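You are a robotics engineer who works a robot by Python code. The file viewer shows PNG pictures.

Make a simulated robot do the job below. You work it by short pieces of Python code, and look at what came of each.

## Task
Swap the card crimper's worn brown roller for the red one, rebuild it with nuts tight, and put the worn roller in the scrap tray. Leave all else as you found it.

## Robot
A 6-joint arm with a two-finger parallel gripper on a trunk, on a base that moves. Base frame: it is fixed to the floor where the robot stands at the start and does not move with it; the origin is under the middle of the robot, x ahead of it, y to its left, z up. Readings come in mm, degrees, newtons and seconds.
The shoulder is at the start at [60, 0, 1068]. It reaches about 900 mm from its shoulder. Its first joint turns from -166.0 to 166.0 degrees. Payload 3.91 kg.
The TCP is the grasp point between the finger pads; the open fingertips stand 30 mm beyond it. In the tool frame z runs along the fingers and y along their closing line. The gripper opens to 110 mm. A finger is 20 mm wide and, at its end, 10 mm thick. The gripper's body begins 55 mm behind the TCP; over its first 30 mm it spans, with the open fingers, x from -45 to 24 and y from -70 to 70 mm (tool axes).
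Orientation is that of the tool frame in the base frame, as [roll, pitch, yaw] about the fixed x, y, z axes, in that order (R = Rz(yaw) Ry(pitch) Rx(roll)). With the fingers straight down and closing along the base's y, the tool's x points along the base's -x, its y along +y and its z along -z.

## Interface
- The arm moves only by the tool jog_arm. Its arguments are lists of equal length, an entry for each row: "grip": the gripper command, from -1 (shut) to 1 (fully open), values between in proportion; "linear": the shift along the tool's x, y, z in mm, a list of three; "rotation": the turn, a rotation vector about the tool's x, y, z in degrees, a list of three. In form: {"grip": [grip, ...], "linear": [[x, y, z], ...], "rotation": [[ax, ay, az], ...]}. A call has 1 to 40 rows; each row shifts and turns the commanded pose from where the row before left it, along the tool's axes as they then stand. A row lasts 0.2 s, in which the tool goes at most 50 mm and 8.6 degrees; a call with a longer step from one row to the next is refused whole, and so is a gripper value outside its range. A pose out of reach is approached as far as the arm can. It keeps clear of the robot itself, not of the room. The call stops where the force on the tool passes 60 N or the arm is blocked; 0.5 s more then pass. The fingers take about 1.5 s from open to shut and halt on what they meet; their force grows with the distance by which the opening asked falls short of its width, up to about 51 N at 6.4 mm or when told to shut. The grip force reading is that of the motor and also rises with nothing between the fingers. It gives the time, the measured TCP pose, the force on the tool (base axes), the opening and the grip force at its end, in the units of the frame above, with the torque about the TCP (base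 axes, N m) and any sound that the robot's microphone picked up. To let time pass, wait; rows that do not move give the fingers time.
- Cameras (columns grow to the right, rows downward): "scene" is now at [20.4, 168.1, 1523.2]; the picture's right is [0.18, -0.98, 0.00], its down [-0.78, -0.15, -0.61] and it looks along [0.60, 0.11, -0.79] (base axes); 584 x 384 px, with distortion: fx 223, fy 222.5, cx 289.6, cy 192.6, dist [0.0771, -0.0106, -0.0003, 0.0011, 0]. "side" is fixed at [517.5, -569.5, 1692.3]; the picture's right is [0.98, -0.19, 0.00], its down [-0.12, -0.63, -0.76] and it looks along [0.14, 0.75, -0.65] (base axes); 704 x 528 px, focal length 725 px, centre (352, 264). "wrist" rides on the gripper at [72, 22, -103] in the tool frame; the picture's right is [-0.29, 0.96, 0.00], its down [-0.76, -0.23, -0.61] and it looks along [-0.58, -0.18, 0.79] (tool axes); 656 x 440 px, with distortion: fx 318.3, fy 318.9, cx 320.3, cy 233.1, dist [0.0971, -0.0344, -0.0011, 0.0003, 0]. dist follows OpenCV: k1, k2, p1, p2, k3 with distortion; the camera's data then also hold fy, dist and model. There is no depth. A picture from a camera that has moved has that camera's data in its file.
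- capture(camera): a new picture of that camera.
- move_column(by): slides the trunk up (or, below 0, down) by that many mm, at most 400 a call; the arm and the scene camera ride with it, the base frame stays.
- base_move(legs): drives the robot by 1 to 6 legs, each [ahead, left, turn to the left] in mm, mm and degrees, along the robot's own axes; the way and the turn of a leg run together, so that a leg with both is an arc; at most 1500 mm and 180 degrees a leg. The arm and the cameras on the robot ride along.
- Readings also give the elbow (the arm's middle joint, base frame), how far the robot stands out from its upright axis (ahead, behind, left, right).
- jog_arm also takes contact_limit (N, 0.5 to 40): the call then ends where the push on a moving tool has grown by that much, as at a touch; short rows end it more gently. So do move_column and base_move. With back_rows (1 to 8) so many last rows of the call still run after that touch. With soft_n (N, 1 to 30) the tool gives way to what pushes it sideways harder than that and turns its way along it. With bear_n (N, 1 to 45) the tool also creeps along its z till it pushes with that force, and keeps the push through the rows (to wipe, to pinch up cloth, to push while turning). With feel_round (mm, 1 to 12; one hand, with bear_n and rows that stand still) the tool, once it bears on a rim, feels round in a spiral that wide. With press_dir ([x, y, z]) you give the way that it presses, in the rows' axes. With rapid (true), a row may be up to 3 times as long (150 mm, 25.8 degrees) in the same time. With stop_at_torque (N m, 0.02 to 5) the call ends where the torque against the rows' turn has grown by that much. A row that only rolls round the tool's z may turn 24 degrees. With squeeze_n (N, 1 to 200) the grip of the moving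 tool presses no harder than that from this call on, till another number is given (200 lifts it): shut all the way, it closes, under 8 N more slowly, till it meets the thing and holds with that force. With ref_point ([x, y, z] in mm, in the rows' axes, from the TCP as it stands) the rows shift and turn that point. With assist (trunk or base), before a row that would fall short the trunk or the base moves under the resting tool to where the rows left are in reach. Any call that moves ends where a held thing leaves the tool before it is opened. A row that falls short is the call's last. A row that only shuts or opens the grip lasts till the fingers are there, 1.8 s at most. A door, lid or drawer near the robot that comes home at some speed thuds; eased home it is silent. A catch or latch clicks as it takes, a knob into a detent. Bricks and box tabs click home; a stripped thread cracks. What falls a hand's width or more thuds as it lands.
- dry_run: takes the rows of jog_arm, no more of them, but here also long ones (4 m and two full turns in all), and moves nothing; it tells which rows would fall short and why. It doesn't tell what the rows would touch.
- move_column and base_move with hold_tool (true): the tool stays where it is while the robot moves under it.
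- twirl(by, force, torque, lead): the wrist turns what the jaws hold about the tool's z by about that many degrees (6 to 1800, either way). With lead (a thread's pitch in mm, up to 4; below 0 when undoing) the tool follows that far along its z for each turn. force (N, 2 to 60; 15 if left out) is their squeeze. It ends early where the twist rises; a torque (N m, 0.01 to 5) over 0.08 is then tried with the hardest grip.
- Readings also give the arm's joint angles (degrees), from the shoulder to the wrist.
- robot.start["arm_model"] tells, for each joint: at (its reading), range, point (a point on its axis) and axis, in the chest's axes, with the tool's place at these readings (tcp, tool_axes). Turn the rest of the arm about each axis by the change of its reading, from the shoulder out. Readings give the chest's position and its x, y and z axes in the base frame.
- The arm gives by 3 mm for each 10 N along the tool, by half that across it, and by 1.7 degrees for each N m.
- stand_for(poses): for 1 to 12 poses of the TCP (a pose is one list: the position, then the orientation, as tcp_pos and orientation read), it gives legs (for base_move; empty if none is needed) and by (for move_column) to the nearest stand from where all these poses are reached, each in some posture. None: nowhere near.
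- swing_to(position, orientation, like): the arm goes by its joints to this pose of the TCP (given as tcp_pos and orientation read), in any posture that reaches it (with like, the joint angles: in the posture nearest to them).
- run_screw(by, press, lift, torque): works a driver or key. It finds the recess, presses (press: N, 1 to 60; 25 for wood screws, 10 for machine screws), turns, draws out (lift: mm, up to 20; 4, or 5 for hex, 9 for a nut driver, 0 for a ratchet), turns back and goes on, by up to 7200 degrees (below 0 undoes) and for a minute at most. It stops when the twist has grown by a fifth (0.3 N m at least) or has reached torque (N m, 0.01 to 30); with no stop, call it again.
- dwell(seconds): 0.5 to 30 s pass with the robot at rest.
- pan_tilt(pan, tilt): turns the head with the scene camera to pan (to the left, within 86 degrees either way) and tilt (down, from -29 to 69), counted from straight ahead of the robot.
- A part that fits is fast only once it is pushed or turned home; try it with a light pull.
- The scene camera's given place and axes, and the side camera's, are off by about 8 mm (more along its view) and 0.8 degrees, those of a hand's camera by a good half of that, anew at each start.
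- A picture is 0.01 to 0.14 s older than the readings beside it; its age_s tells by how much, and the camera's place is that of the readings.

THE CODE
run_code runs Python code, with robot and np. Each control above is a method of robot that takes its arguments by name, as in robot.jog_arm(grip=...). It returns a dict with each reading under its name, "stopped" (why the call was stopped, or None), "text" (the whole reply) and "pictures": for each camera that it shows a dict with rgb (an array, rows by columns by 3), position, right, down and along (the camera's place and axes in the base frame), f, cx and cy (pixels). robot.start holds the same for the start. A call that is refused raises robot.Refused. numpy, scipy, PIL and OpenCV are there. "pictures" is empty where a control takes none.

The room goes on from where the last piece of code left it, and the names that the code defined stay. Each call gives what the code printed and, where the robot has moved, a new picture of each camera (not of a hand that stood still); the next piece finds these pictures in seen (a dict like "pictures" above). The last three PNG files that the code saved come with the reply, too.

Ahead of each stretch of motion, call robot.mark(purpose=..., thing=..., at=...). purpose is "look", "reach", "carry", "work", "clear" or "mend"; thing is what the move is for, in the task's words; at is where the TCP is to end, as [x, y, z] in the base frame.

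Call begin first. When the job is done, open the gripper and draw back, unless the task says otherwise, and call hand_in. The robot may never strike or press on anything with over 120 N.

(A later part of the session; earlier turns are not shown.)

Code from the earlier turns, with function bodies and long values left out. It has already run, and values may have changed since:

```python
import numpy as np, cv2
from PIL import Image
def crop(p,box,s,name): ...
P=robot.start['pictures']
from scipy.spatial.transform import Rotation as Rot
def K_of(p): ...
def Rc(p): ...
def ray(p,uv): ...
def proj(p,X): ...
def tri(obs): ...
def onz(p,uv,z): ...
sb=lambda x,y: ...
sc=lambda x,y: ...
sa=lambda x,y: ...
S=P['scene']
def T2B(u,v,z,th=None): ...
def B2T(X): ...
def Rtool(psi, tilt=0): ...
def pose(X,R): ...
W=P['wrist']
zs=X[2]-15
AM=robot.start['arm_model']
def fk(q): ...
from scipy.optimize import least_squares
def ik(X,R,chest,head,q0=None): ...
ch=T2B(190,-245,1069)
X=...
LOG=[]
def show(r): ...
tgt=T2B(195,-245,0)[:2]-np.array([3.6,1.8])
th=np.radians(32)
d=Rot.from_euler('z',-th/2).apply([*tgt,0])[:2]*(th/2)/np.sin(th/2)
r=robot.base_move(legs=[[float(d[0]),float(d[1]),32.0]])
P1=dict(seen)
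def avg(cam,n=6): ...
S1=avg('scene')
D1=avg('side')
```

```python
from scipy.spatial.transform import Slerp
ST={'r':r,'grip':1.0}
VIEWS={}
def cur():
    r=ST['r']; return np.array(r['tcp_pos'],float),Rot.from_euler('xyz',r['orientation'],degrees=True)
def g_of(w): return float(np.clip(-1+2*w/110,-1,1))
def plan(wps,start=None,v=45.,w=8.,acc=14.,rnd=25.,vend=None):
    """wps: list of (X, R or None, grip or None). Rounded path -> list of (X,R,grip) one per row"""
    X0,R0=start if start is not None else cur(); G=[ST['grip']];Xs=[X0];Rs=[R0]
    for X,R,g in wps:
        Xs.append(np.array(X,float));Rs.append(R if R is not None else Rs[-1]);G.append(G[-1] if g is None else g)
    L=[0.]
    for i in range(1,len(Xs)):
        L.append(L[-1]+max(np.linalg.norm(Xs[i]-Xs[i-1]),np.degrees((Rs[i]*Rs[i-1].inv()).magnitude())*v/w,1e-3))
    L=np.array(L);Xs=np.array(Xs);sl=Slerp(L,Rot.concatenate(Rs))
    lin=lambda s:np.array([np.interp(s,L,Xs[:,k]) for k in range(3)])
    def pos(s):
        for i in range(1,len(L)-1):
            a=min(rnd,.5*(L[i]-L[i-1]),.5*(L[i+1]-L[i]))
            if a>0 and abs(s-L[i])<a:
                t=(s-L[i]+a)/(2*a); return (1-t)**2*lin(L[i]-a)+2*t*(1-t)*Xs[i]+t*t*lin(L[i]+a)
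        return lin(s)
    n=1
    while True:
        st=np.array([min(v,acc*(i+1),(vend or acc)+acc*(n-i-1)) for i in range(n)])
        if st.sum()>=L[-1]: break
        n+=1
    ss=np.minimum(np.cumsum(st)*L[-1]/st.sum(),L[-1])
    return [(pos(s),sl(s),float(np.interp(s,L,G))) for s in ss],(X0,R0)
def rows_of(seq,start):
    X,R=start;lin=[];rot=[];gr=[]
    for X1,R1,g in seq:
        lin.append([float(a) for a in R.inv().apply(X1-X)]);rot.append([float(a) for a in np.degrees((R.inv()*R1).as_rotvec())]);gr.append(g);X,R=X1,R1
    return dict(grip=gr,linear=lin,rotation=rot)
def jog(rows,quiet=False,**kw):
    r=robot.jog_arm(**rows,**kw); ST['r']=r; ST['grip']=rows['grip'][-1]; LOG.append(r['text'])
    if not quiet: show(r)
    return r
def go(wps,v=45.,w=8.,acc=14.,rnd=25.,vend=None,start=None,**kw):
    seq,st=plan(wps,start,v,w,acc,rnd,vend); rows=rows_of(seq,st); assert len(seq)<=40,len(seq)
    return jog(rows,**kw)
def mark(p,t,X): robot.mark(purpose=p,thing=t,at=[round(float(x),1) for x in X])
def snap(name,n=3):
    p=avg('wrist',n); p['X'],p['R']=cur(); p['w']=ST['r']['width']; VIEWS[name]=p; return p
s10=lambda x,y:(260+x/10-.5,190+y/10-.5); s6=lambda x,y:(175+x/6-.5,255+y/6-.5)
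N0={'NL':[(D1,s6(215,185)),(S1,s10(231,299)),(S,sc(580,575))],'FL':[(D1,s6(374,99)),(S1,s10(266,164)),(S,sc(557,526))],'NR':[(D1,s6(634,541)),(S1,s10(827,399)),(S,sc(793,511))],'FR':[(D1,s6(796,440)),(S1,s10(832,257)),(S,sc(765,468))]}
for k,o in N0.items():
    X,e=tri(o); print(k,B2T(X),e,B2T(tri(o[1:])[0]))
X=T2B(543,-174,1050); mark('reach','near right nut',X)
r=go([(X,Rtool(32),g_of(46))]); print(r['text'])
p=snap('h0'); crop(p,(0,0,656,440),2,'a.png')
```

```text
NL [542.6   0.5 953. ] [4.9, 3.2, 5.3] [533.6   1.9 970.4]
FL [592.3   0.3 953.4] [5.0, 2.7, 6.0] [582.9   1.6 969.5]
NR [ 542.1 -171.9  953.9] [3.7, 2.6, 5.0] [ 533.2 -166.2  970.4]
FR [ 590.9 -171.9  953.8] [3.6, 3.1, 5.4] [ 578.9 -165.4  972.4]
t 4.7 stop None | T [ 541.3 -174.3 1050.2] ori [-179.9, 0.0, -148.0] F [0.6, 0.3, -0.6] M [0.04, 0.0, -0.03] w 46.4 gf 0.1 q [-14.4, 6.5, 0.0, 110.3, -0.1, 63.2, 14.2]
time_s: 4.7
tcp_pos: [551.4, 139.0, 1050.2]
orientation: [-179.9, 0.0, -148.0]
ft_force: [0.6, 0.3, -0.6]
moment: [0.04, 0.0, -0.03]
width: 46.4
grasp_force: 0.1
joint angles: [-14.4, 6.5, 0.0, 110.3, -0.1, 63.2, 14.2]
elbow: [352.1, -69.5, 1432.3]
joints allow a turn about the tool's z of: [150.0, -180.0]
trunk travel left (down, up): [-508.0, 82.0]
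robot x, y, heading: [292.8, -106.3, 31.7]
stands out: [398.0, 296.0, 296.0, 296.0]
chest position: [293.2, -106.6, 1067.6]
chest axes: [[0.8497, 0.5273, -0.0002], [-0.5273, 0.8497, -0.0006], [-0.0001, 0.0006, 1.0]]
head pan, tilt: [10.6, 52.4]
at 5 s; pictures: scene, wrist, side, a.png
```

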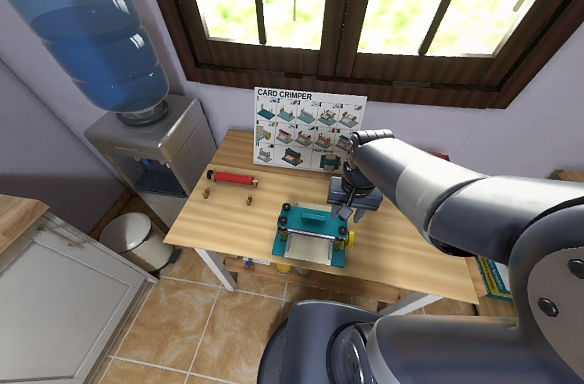

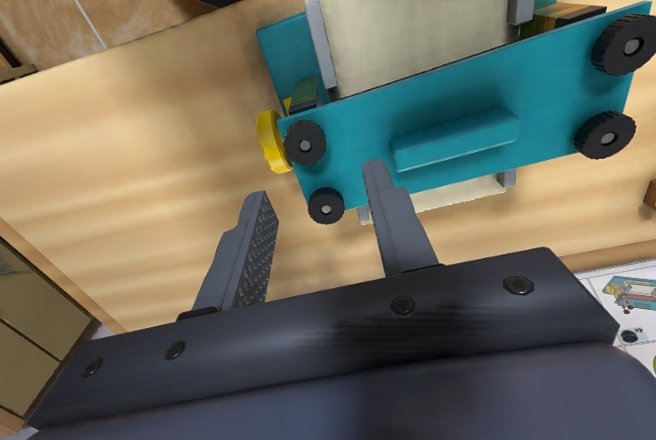

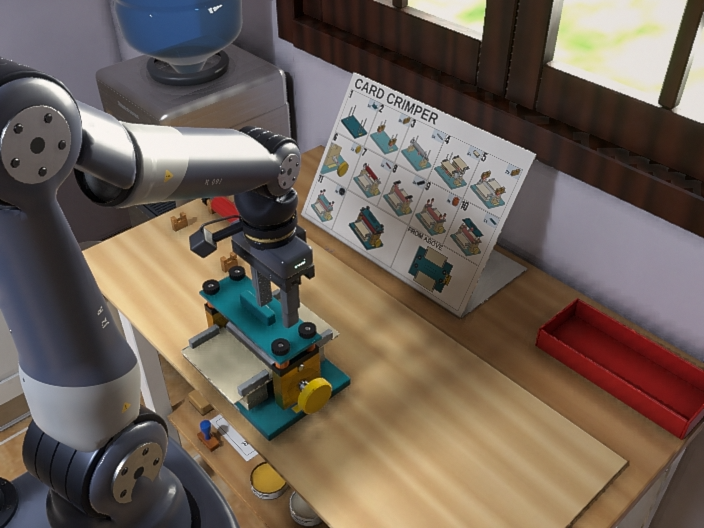

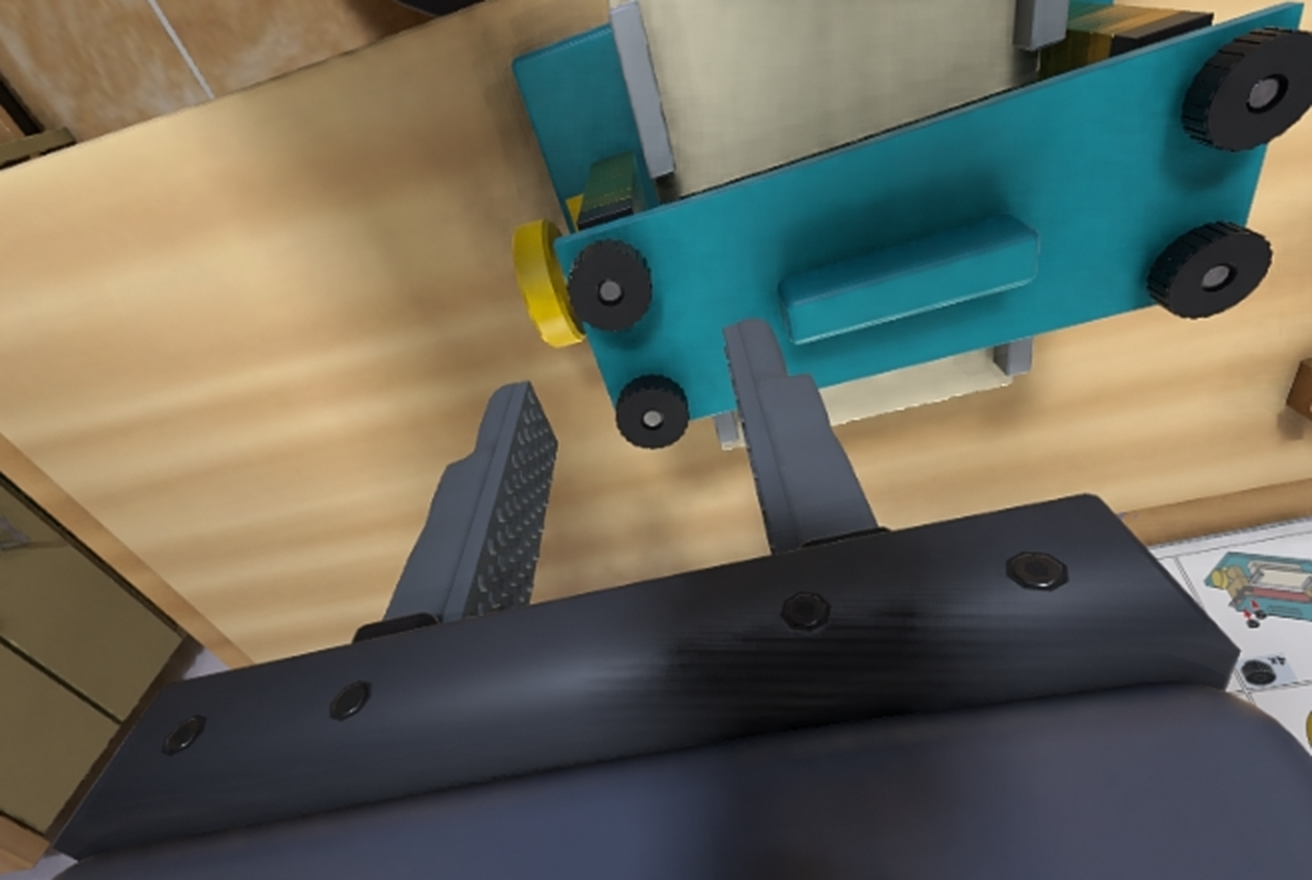

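```python
np.set_printoptions(precision=2,suppress=True)
def cam_in_tool(p):
    return p['R'].inv().apply(p['position']-p['X']), (p['R'].inv().as_matrix()@Rc(p).T)
print(p['position'],p['right'],cam_in_tool(p))
W['X']=np.array(robot.start['tcp_pos']);W['R']=Rot.from_euler('xyz',robot.start['orientation'],degrees=True);W['w']=109.9
print(cam_in_tool(W))
def grid(p,box,s,name,pts=None,step=10,gamma=1.0):
    rgb=p['rgb'] if isinstance(p,dict) else p
    if gamma!=1: rgb=(255*(rgb/255.)**gamma).astype(np.uint8)
    x0,y0,x1,y1=box
    im=np.array(Image.fromarray(rgb).crop(box).resize((int((x1-x0)*s),int((y1-y0)*s)),Image.BICUBIC))
    f=lambda x,y:(int(round((x+.5-x0)*s)),int(round((y+.5-y0)*s)))
    for x in range(-(-x0//step)*step,x1,step):
        cv2.line(im,(f(x,0)[0],0),(f(x,0)[0],8),(255,255,0),1); cv2.putText(im,str(x),(f(x,0)[0]-12,20),0,.38,(255,0,0),1)
    for y in range(-(-y0//step)*step,y1,step):
        cv2.line(im,(0,f(0,y)[1]),(8,f(0,y)[1]),(255,255,0),1); cv2.putText(im,str(y),(10,f(0,y)[1]+4),0,.38,(255,0,0),1)
    if pts is not None:
        for q in pts:
            if np.all(np.abs(q)<5000): cv2.circle(im,f(*q),2 if len(pts)<40 else 1,(255,0,255),-1)
    Image.fromarray(im).save(name)
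def tipc(p):
    h=p['w']/2; c=[[x,s*(h+t),z] for s in(-1,1) for x in(10,-10) for t in (0,10) for z in (30,0)]
    return proj(p,p['X']+p['R'].apply(c))
grid(p,(200,110,440,280),5,'a.png',tipc(p))
grid(W,(130,110,540,340),3,'b.png',tipc(W),20)
```

```text
[ 477.4  120.2 1152.9] [-0.26  0.97 -0.  ] (array([  72.72,   23.09, -102.74]), array([[-0.29, -0.76, -0.58],
       [ 0.96, -0.23, -0.18],
       [ 0.  , -0.61,  0.79]]))
(array([  72.5 ,   21.58, -102.16]), array([[-0.29, -0.76, -0.58],
       [ 0.96, -0.23, -0.18],
       [ 0.  , -0.61,  0.79]]))
at 5 s; pictures: a.png, b.png
```

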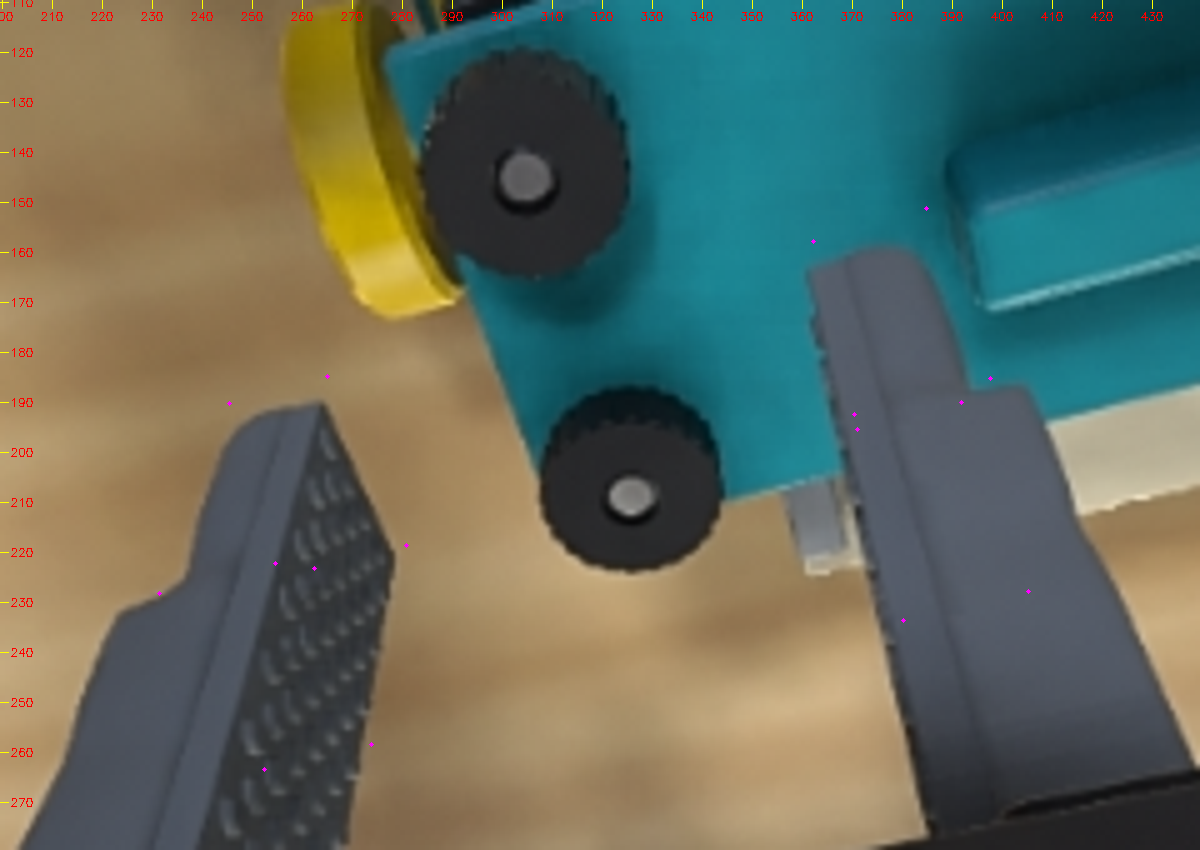

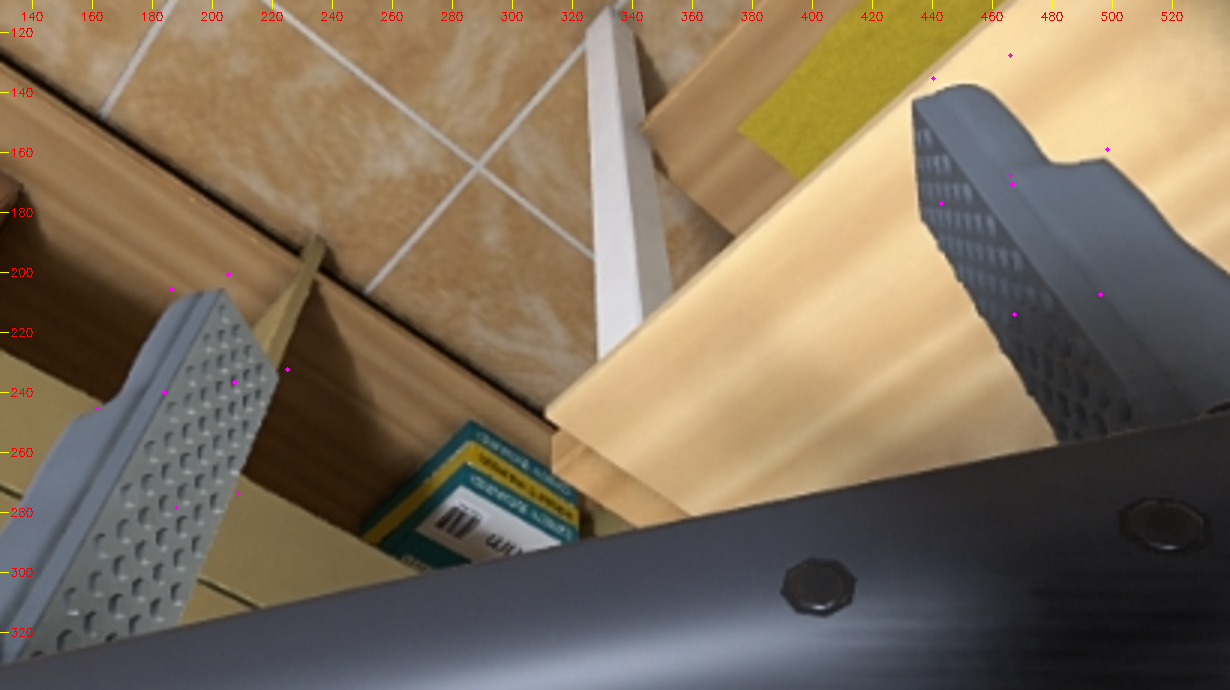

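```python
W1=P1['wrist']
# nominal mount (mean of samples)
W1['X']=np.array([746.0,-7.5,1141.1]);W1['R']=Rot.from_euler('xyz',[-180,-.1,-148.3],degrees=True);W1['w']=109.9
ms=[cam_in_tool(q) for q in (W,W1,p)]
for m in ms: print(m[0],Rot.from_matrix(m[1]).as_rotvec(degrees=True))
MT=np.mean([m[0] for m in ms],0); MR=Rot.from_matrix(np.array([m[1] for m in ms])).mean()
def blob(p,uv,r=7,bright=True):
    g=p['rgb'].astype(float).mean(2); x,y=int(round(uv[0])),int(round(uv[1]))
    for _ in range(2):
        yy,xx=np.mgrid[y-r:y+r+1,x-r:x+r+1]; a=g[y-r:y+r+1,x-r:x+r+1]; m=(xx-x)**2+(yy-y)**2<=r*r
        lo,hi=np.percentile(a[m],15),np.percentile(a[m],85)
        wt=np.clip((a-lo-.3*(hi-lo))/(.4*(hi-lo)),0,1)*m
        c=np.array([(wt*xx).sum(),(wt*yy).sum()])/wt.sum(); x,y=int(round(c[0])),int(round(c[1]))
    return c
OBS=[('h0',k,blob(p,uv,rr)) for k,uv,rr in [('NR',(305,145),8),('FR',(326,209),7),('NL',(632,46),11),('FL',(608,137),10)]]
print(OBS)
VIEWS['W']=W
TIP=[(46.2,-1,1,(264.2,190.0)),(46.2,-1,-1,(278.5,221.5)),(46.2,1,1,(361.0,163.5)),(110,-1,1,(203.5,205.3)),(110,-1,-1,(222.3,235.5)),(110,1,1,(433.5,142.8)),(110,1,-1,(436.3,182.5))]
def camfix(p,c):
    """apply mount correction c (camera-frame shift, rotvec deg)"""
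    q=dict(p); R=Rc(p).T; q['position']=np.array(p['position'])+R@c[:3]
    R2=R@Rot.from_rotvec(c[3:6],degrees=True).as_matrix(); q['right'],q['down'],q['along']=R2.T; return q
def toolcam():
    q=dict(W); q['position']=MT; q['right'],q['down'],q['along']=MR.as_matrix().T; return q
def f(x):
    tc=camfix(toolcam(),x[:6]); res=[]
    for w,s,sx,uv in TIP: res+=list((proj(tc,[sx*x[6],s*(w/2+x[8]),x[7]])[0]-uv)/.5)
    return np.r_[res,x[:3]/3,x[3:6]/.35,(x[6]-10)/1,(x[7]-30)/.7,x[8]/.4]
s=least_squares(f,np.r_[np.zeros(6),10,30,0]); print(s.x,s.fun); CAL=s.x[:6]; print(camfix(toolcam(),CAL)['position'])
q=camfix(p,CAL)
for z in (945,950,955,960):
    print(z,[B2T(onz(q,uv,z))[:2] for _,k,uv in OBS])
for _,k,uv in OBS: 
    X,e=tri([(q,uv),N0[k][0]]); print(k,B2T(X),e)
```

```text
[  72.5    21.58 -102.16] [-25.8  -34.8  102.47]
[  74.5    20.87 -101.77] [-25.84 -34.77 102.39]
[  72.72   23.09 -102.74] [-25.8  -34.88 102.58]
[('h0', 'NR', array([304.62, 144.7 ])), ('h0', 'FR', array([325.87, 208.77])), ('h0', 'NL', array([630.46,  45.48])), ('h0', 'FL', array([607.07, 137.72]))]
[ 1.42 -1.11 -3.39  0.06  0.21 -0.21  9.79 30.11  0.46] [-0.31 -0.77  0.77  0.33 -1.02  0.1  -0.01  0.26 -0.04  0.12  0.23  0.61
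  0.49 -0.68  0.47 -0.37 -1.13  0.18  0.61 -0.59 -0.21  0.16  1.14]
[  75.65   24.06 -104.24]
945 [array([ 544.77, -183.78]), array([ 598.6 , -184.16]), array([545.34,   4.19]), array([599.18,   4.3 ])]
950 [array([ 542.9 , -182.95]), array([ 595.45, -183.32]), array([543.45,   0.54]), array([596.01,   0.65])]
955 [array([ 541.02, -182.12]), array([ 592.29, -182.48]), array([541.56,  -3.1 ]), array([592.84,  -3.  ])]
960 [array([ 539.15, -181.28]), array([ 589.13, -181.63]), array([539.68,  -6.75]), array([589.67,  -6.65])]
NR [ 536.5  -180.61  961.32] [2.1, 2.1]
FR [ 584.67 -181.04  962.53] [2.4, 2.4]
NL [546.73   9.75 938.3 ] [1.3, 1.3]
FL [589.82  -3.89 954.24] [3.0, 3.0]
at 5 s; pictures: none, as the robot has not moved
```

```python
X=T2B(539.5,-181,1010); mark('reach','near right nut',T2B(539.5,-181,985))
r=go([(X,Rtool(32),g_of(42))],v=25)
p=snap('h1'); print(cam_in_tool(p)[0]); grid(p,(200,90,440,280),5,'a.png')
print(p['position'].tolist(),p['right'].tolist())
```

```text
t 5.8 stop None | T [ 538.77 -179.83 1010.3 ] ori [-179.8, -0.1, -148.0] F [-0.3, 0.2, -0.1] M [-0.04, 0.0, 0.03] w 42.5 gf 0.0 q [-13.2, 10.3, 0.0, 114.5, -0.2, 55.3, 13.1]
[  71.76   20.2  -103.25]
[480.6, 112.5, 1113.6] [-0.2614, 0.9652, -0.0031]
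at 6 s; pictures: scene, wrist, side, a.png
```

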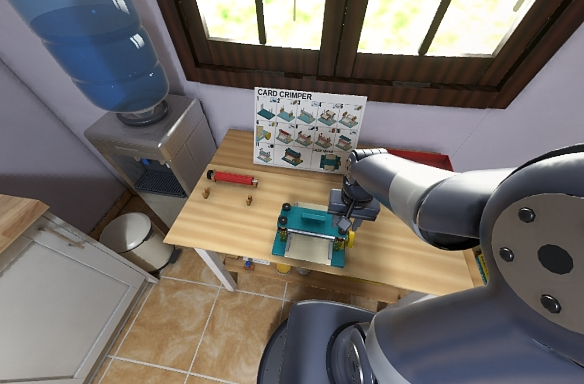

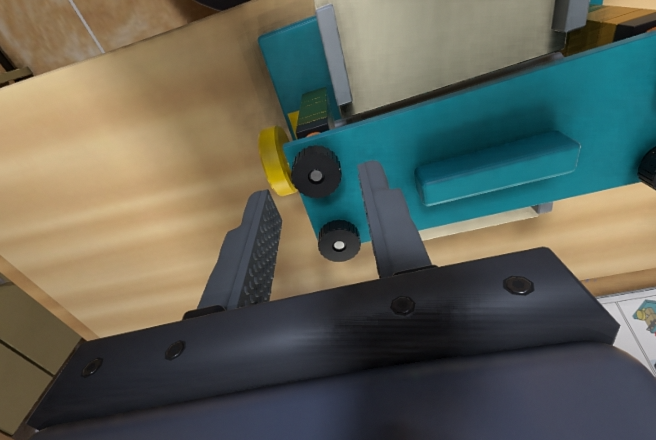

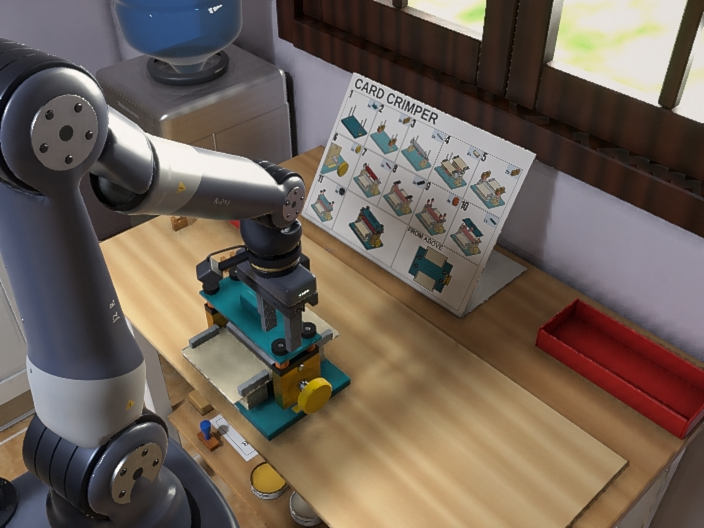

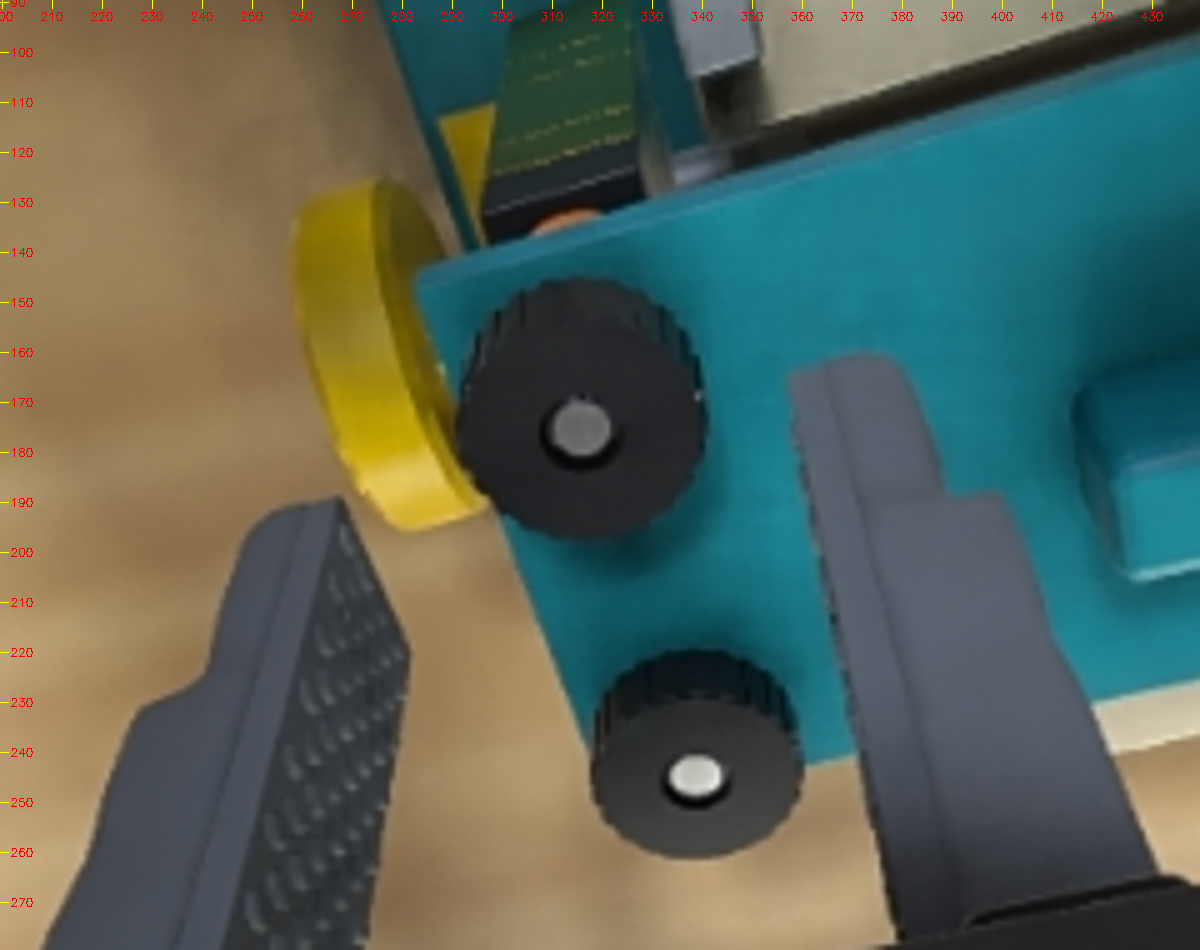

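```python
h0,h1=VIEWS['h0'],VIEWS['h1']
OBS+=[('h1','NR',blob(h1,(316,175),9)),('h1','FR',blob(h1,(339,245),7))]
def cam_from_tcp(p):
    q=dict(p); q['position']=p['X']+p['R'].apply(MT); q['right'],q['down'],q['along']=(p['R']*MR).as_matrix().T; return q
crop(h0,(240,0,656,240),3,'a.png');crop(h1,(240,0,656,270),3,'b.png')
for nm,fn in [('cam',lambda p:camfix(p,CAL)),('tcp',lambda p:camfix(cam_from_tcp(p),CAL))]:
    for k in('NR','FR'):
        X,e=tri([(fn(VIEWS[v]),uv) for v,kk,uv in OBS if kk==k]); print(nm,k,B2T(X),e)
# corner matches
g0=cv2.cvtColor(h0['rgb'],7);g1=cv2.cvtColor(h1['rgb'],7)
def sub(g,uv): return cv2.cornerSubPix(g,np.float32([[uv]]),(3,3),(-1,-1),(3,30,.01))[0,0]
M={'baseNR':((257,31),(258.5,36)),'plateNR':((277,119),(283,145)),'handleA':((397,171),(427,205)),'handleB':((519,138),(579,166)),'railF':((515,186),(552,211)),'railN':((533,20),(585,26))}
for k,(a,b) in M.items():
    a=sub(g0,a);b=sub(g1,b)
    for nm,fn in [('cam',lambda p:camfix(p,CAL)),('tcp',lambda p:camfix(cam_from_tcp(p),CAL))]:
        X,e=tri([(fn(h0),a),(fn(h1),b)]); print(k,nm,B2T(X),e)
for v in (h0,h1):
    pc,Rr=fk(ST['r']['joint angles']); 
print(B2T(np.array(r['chest position'])+np.array(r['chest axes']).T@pc), r['chest position'])
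```

```text
cam NR [ 536.03 -180.42  968.47] [0.5, 0.5]
cam FR [ 584.62 -180.92  967.26] [0.5, 0.5]
tcp NR [ 537.98 -181.34  961.  ] [0.8, 0.8]
tcp FR [ 586.63 -181.35  962.43] [0.7, 0.7]
baseNR cam [ 482.56 -209.87  841.32] [0.4, 0.4]
baseNR tcp [ 486.52 -225.78  758.46] [0.7, 0.7]
plateNR cam [ 518.69 -192.09  962.98] [0.6, 0.6]
plateNR tcp [ 522.47 -195.34  947.26] [0.6, 0.6]
handleA cam [ 569.42 -129.6   969.58] [0.4, 0.4]
handleA tcp [ 567.14 -129.66  970.79] [0.9, 0.9]
handleB cam [568.88 -60.36 968.66] [0.5, 0.5]
handleB tcp [564.54 -63.05 972.99] [1.6, 1.6]
railF cam [647.15 -28.83 905.08] [0.2, 0.2]
railF tcp [642.69 -30.82 908.43] [0.8, 0.8]
railN cam [526.51 -25.79 900.35] [0.1, 0.1]
railN tcp [522.1  -32.51 912.03] [0.6, 0.6]
[ 538.33 -180.48 1009.89] [293.2, -106.6, 1067.6]
at 6 s; pictures: a.png, b.png
```

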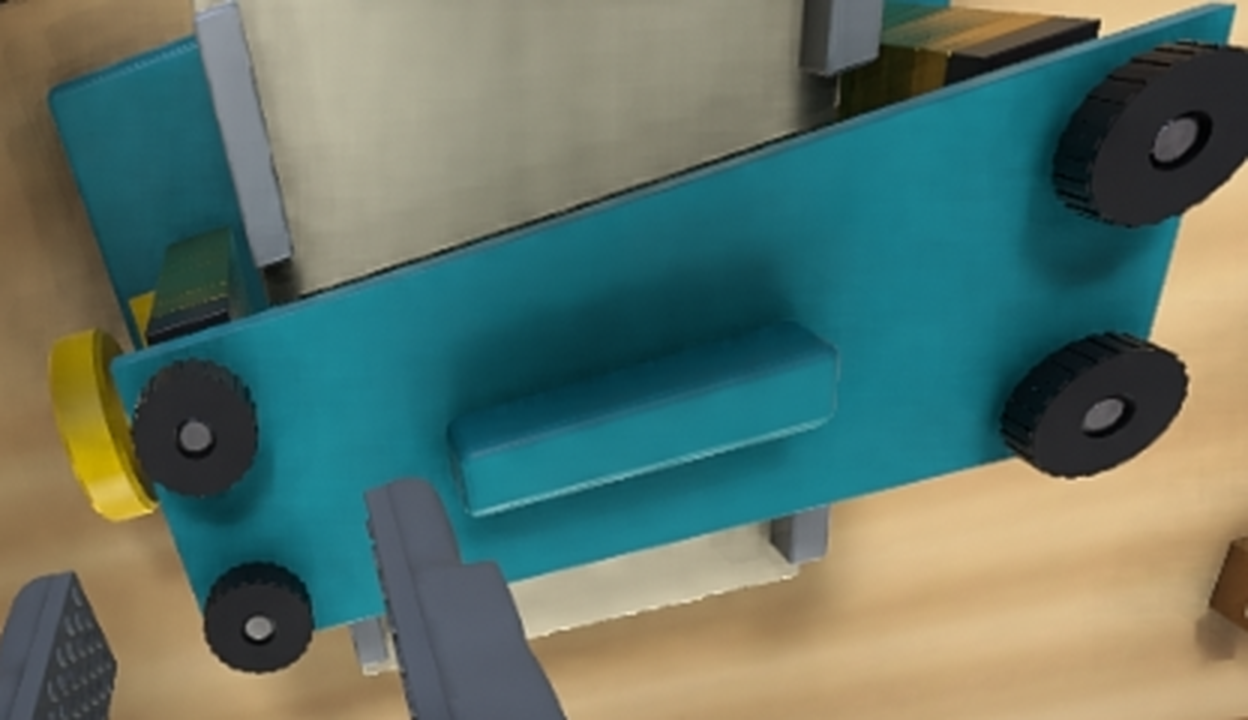

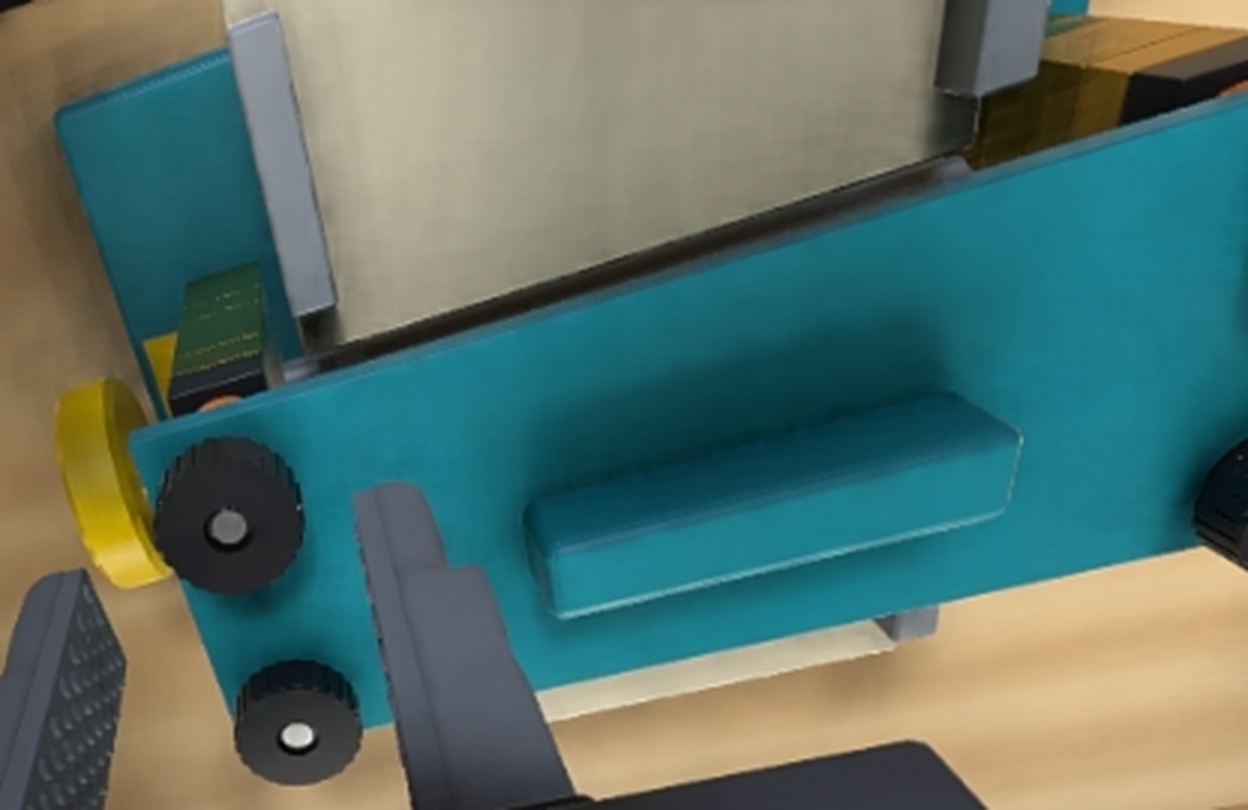

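```python
TC=camfix(toolcam(),CAL)
MTn=np.array([72.3,21.8,-102.7])
def fk_base(r):
    pc,Rr=fk(r['joint angles']); A=np.array(r['chest axes']).T
    return np.array(r['chest position'])+A@pc, Rot.from_matrix(A@Rr)
def fuse(r,p=None):
    X=np.array(r['tcp_pos'],float);R=Rot.from_euler('xyz',r['orientation'],degrees=True)
    if p is None: return X,R
    R2=Rot.from_matrix(Rc(p).T)*MR.inv(); Rm=Rot.concatenate([R,R2]).mean()
    X2=np.array(p['position'])-Rm.apply(MTn)
    return (X+X2)/2,Rm
def camat(p,X,R):
    q=dict(p); q['position']=X+R.apply(TC['position']); q['right'],q['down'],q['along']=(R.as_matrix()@Rc(TC).T).T; q['X'],q['R']=X,R; return q
RAW={}
for k in('h0','h1'):
    v=VIEWS[k]; RAW[k]=v
    X,R=fuse({'tcp_pos':v['X'],'orientation':v['R'].as_euler('xyz',degrees=True)},v); VIEWS[k]=camat(v,X,R); print(k,B2T(X))
ST['est']=(VIEWS['h1']['X'],VIEWS['h1']['R']); ST['var']=.25
def cur(): return ST['est']
def update(r,pred=None,q=.15):
    p=r['pictures'].get('wrist') if r.get('pictures') else None
    if p is None: p=robot.capture(camera='wrist')['pictures']['wrist']
    X,R=fuse(r,p); ST['r']=r; ST['meas']=(X,R)
    if pred is None or np.linalg.norm(pred[0]-X)>2.5 or (pred[1]*R.inv()).magnitude()>np.radians(.6):
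        ST['est']=(X,R); ST['var']=.25; ST['inn']=None if pred is None else B2T(X-pred[0])
    else:
        v=ST['var']+q; k=v/(v+.25); ST['var']=(1-k)*v; ST['inn']=B2T(X-pred[0])
        ST['est']=(pred[0]+k*(X-pred[0]),Rot.concatenate([pred[1],R]).mean([1-k,k]))
def show(r):
    X,R=cur(); z=R.apply([0,0,1]); x=R.apply([-1,0,0])
    print('t',r['time_s'],'stop',r['stopped'],'| T',B2T(X),'inn',ST.get('inn'),'psi %.1f'%np.degrees(np.arctan2(x[1],x[0])),'lean',np.degrees(B2T(z)[:2]),'F',B2T(r['ft_force']),'M',r['moment'],'w',r['width'],'gf',r['grasp_force'])
    ex=[l for l in r['text'].split('\n') if l.split(':')[0] not in ('time_s','tcp_pos','orientation','ft_force','moment','width','grasp_force','joint angles','elbow','trunk travel left (down, up)','robot x, y, heading','stands out','chest position','chest axes','head pan, tilt',"joints allow a turn about the tool's z of")]
    if ex: print('   ',ex)
def jog(rows,quiet=False,**kw):
    X,R=cur();d=0
    for l,a in zip(rows['linear'],rows['rotation']):
        X=X+R.apply(l);R=R*Rot.from_rotvec(a,degrees=True);d+=np.linalg.norm(l)+3*np.linalg.norm(a)
    r=robot.jog_arm(**rows,**kw); ST['grip']=rows['grip'][-1]; LOG.append(r['text'])
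    free=not r['stopped'] and not any(k in kw for k in('soft_n','bear_n','ref_point'))
    update(r,(X,R) if free else None,.03+(.003*d)**2)
    if not quiet: show(r)
    return r
def snap(name,n=3):
    p=avg('wrist',n); RAW[name]=dict(p); p=camat(p,*cur()); p['w']=ST['r']['width']; VIEWS[name]=p; return p
for k in('NR','FR'):
    X,e=tri([(VIEWS[v],uv) for v,kk,uv in OBS if kk==k]); print(k,B2T(X),e)
def mk(seq,extra=()):
    return rows_of(list(seq)+list(extra),cur())
def touch(X,R=None,lim=3,step=3.,back=None,g=None,**kw):
    """straight move to X in short rows, ends at a touch; back: list of (world shift, grip) rows run after the touch"""
    X0,R0=cur(); R=R0 if R is None else R; n=max(1,int(np.ceil(np.linalg.norm(X-X0)/step))); sl=Slerp([0,1],Rot.concatenate([R0,R]))
    g=ST['grip'] if g is None else g
    rows=mk([(X0+(X-X0)*(i+1)/n,sl((i+1)/n),g) for i in range(n)])
    if back:
        for d,gg in back:
            rows['linear'].append([float(a) for a in R.inv().apply(d)]);rows['rotation'].append([0.,0.,0.]);rows['grip'].append(g if gg is None else gg)
        kw['back_rows']=len(back)
    return jog(rows,contact_limit=lim,**kw)
mark('reach','near right nut',T2B(537.3,-181,982))
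r=go([(T2B(537.3,-181,992),Rtool(32),None)],v=12)
p=snap('h2')
r=touch(T2B(537.3,-181,972),step=2)
p=snap('h3'); grid(p,(200,90,440,300),5,'a.png')
```

```text
h0 [ 541.06 -173.71 1050.23]
h1 [ 539.02 -180.6  1010.55]
NR [ 536.4  -180.79  964.85] [0.1, 0.1]
FR [ 584.99 -181.07  964.86] [0.1, 0.1]
t 6.5 stop None | T [ 537.29 -181.15  991.9 ] inn [-0.03 -0.29 -0.19] psi 32.0 lean [0.11 0.22] F [-0.53 -0.85 -0.5 ] M [0.0, 0.0, 0.02] w 42.5 gf 0.2
t 8.2 stop stopped in row 6: the force on the tool changed by as much as was asked; the commanded pose now lies on the row's line, as far along as the tool got | T [ 538.57 -181.17  983.25] inn None psi 32.0 lean [0.29 0.44] F [ 0.42 -0.26  0.9 ] M [-0.02, 0.05, 0.0] w 41.9 gf 0.0
    ["stopped in row 6: the force on the tool changed by as much as was asked; the commanded pose now lies on the row's line, as far along as the tool got"]
at 8 s; pictures: scene, wrist, side, a.png
```

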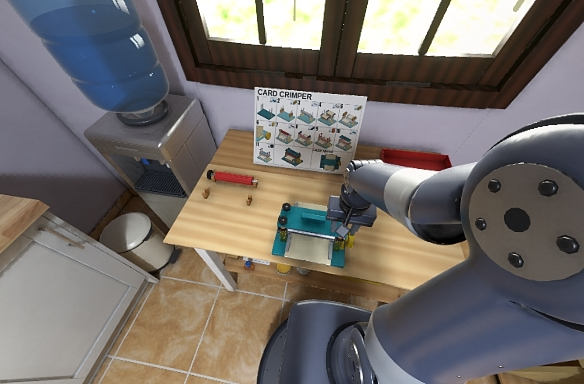

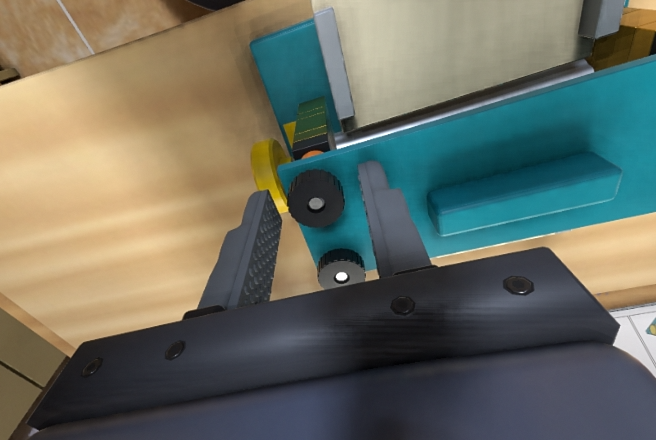

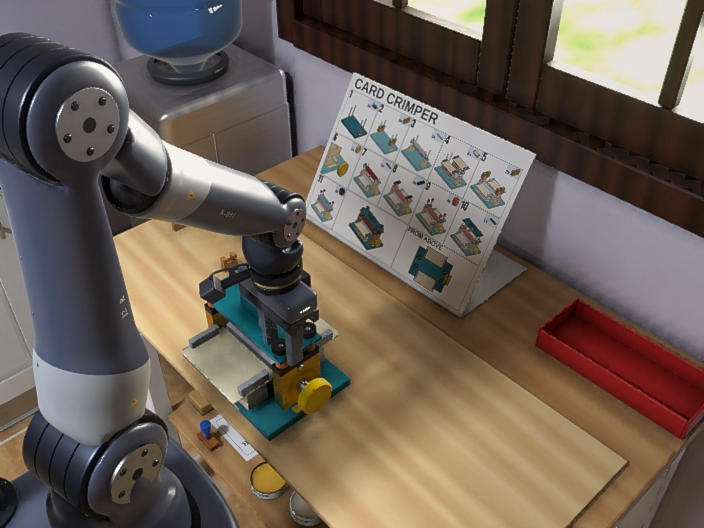

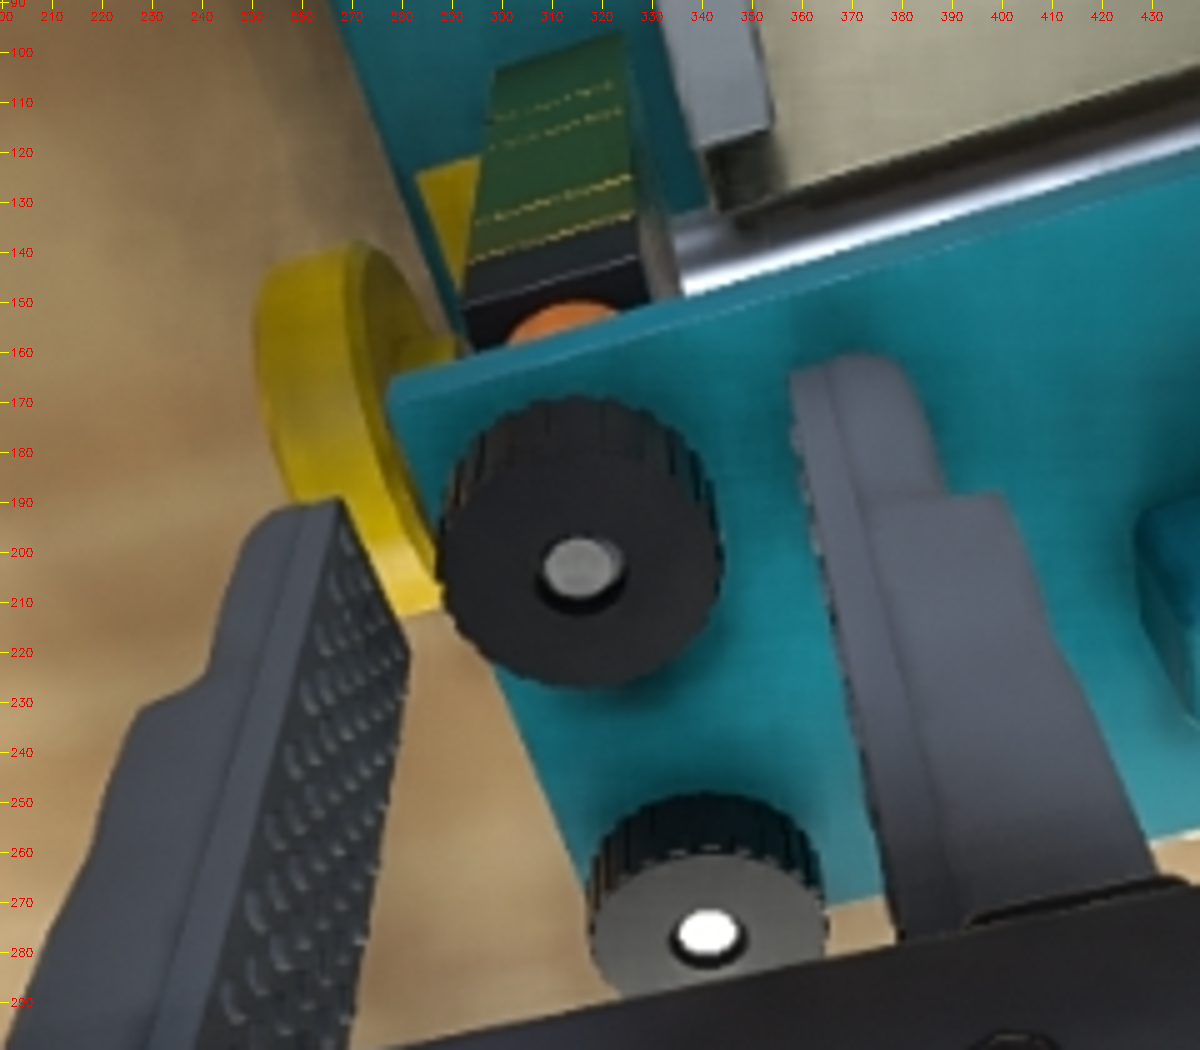

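```python
h2,h3=VIEWS['h2'],VIEWS['h3']
for nm in('h2','h3'):
    for k,Xk in(('NR',T2B(536.4,-180.8,964.8)),('FR',T2B(585,-181,964.8))):
        uv=proj(VIEWS[nm],Xk)[0]; c=blob(VIEWS[nm],uv,10 if k=='NR' else 8); print(nm,k,uv,c); OBS.append((nm,k,c))
def shift(p,d):
    return camat(p,p['X']+d[:3],Rot.from_rotvec(d[3:6],degrees=True)*p['R'])
def rods(x):
    c,a,L,Wd,z=x[:2],np.radians(x[2]),x[3],x[4],x[5]; e1=np.array([np.cos(a),np.sin(a)]);e2=np.array([-np.sin(a),np.cos(a)])
    return {k:T2B(*(c+su*Wd/2*e1+sv*L/2*e2),z) for k,(su,sv) in {'NR':(-1,-1),'FR':(1,-1),'NL':(-1,1),'FL':(1,1)}.items()}
names=['h0','h1','h2','h3']
def f(x):
    Rd=rods(x);res=[]
    vs={n:shift(VIEWS[n],x[6+6*i:12+6*i]) for i,n in enumerate(names)}
    for v,k,uv in OBS: res+=list((proj(vs[v],Rd[k])[0]-uv)/.4)
    d=x[6:].reshape(-1,6); res+=list((d[:,:3]/.5).ravel())+list((d[:,3:]/.08).ravel())
    res.append((vs['h1']['X'][2]-vs['h2']['X'][2]-18.55)/.2);res.append((vs['h0']['X'][2]-vs['h1']['X'][2]-40.2)/.2)
    return np.array(res)
s=least_squares(f,np.r_[560,-95,0,170,48,964,np.zeros(24)]); print(s.x[:6],s.x[6:].reshape(-1,6),s.fun[:20])
RODS=rods(s.x); print({k:B2T(v) for k,v in RODS.items()})
h3s=shift(h3,s.x[24:30]); print(B2T(h3s['X']), h3s['R'].inv().apply(RODS['NR']-h3s['X']))
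def circ(C,rad,n=36,ax=None):
    t=np.linspace(0,2*np.pi,n,endpoint=False); return C+rad*np.c_[np.cos(t),np.sin(t),0*t]
C=RODS['NR'].copy()
pts=np.vstack([circ(C,3),circ(C+[0,0,1],13),circ(C+[0,0,1],4),circ(C-[0,0,11],13)])
grid(h3s,(270,150,370,240),10,'a.png',proj(h3s,pts),gamma=.6)
```

```text
h2 NR [316.9  196.08] [316.73 194.84]
h2 FR [341.53 267.38] [341.02 266.04]
h3 NR [315.85 203.57] [315.9  202.88]
h3 FR [341.68 276.61] [341.11 275.88]
[562.68 -94.91  -0.19 173.03  49.4  961.74] [[-0.02  0.12  0.31  0.01  0.02 -0.03]
 [-0.08 -0.15 -0.17 -0.01  0.01  0.  ]
 [ 0.23  0.1  -0.02  0.   -0.01  0.01]
 [-0.12 -0.07 -0.12 -0.    0.01  0.02]] [-0.21 -0.01  0.28 -0.35  0.64  0.19 -0.66  0.08 -0.18  0.17  0.09 -0.39
 -0.4   0.11  0.51  0.18 -0.65  0.18  0.75 -0.37]
{'NR': array([ 537.69, -181.34,  961.74]), 'FR': array([ 587.09, -181.5 ,  961.74]), 'NL': array([538.26,  -8.31, 961.74]), 'FL': array([587.66,  -8.48, 961.74])}
[ 538.43 -181.16  983.13] [ 0.84 -0.34 21.39]
at 8 s; pictures: a.png
```

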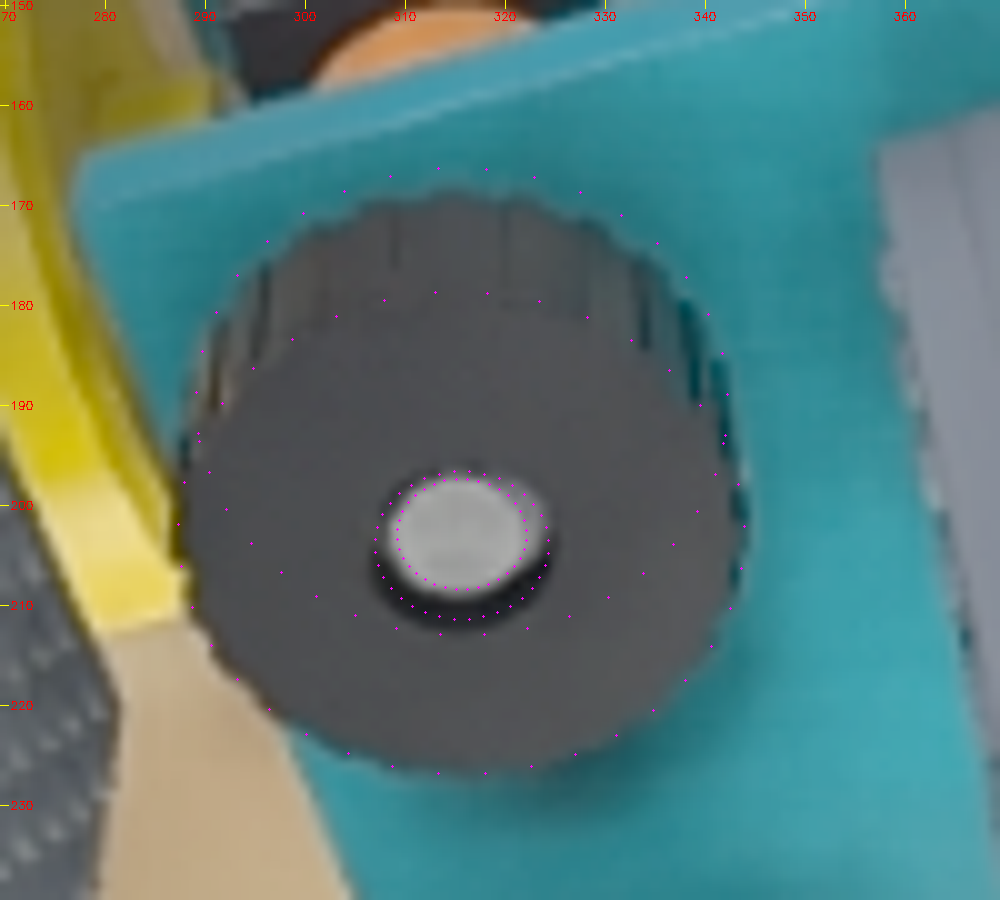

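```python
ST['est']=(h3s['X'],h3s['R'])
X=T2B(537.7,-181.3,984.8); mark('work','near right nut',X)
r=go([(X,Rtool(32),g_of(35))],v=5)
def twirl(**kw):
    r=robot.twirl(**kw); LOG.append(r['text']); update(r); ST['grip']=g_of(r['width']); show(r); print(r['joint angles']); return r
r=twirl(by=-360,force=25,torque=1.0,lead=-1.25)
p=snap('t1'); grid(p,(240,130,400,270),6,'a.png',gamma=.6)
```

```text
t 8.8 stop None | T [ 537.39 -181.23  984.01] inn [-0.59  0.13 -1.5 ] psi 32.0 lean [-0.09 -0.17] F [0.26 0.42 0.  ] M [-0.01, -0.01, -0.01] w 35.1 gf 0.0
t 41.7 stop None | T [ 534.46 -180.31  986.29] inn None psi 32.2 lean [-0.48 -0.25] F [-0.03 -0.81  0.2 ] M [-0.01, 0.0, 0.03] w 40.1 gf 0.0
    ['mean force: [0.48, 0.31, 0.25]', 'fingers rolled: -360.0', 'strokes: 4']
[-13.4, 13.1, 0.0, 116.7, -0.2, 50.7, 13.2]
at 42 s; pictures: scene, wrist, side, a.png
```

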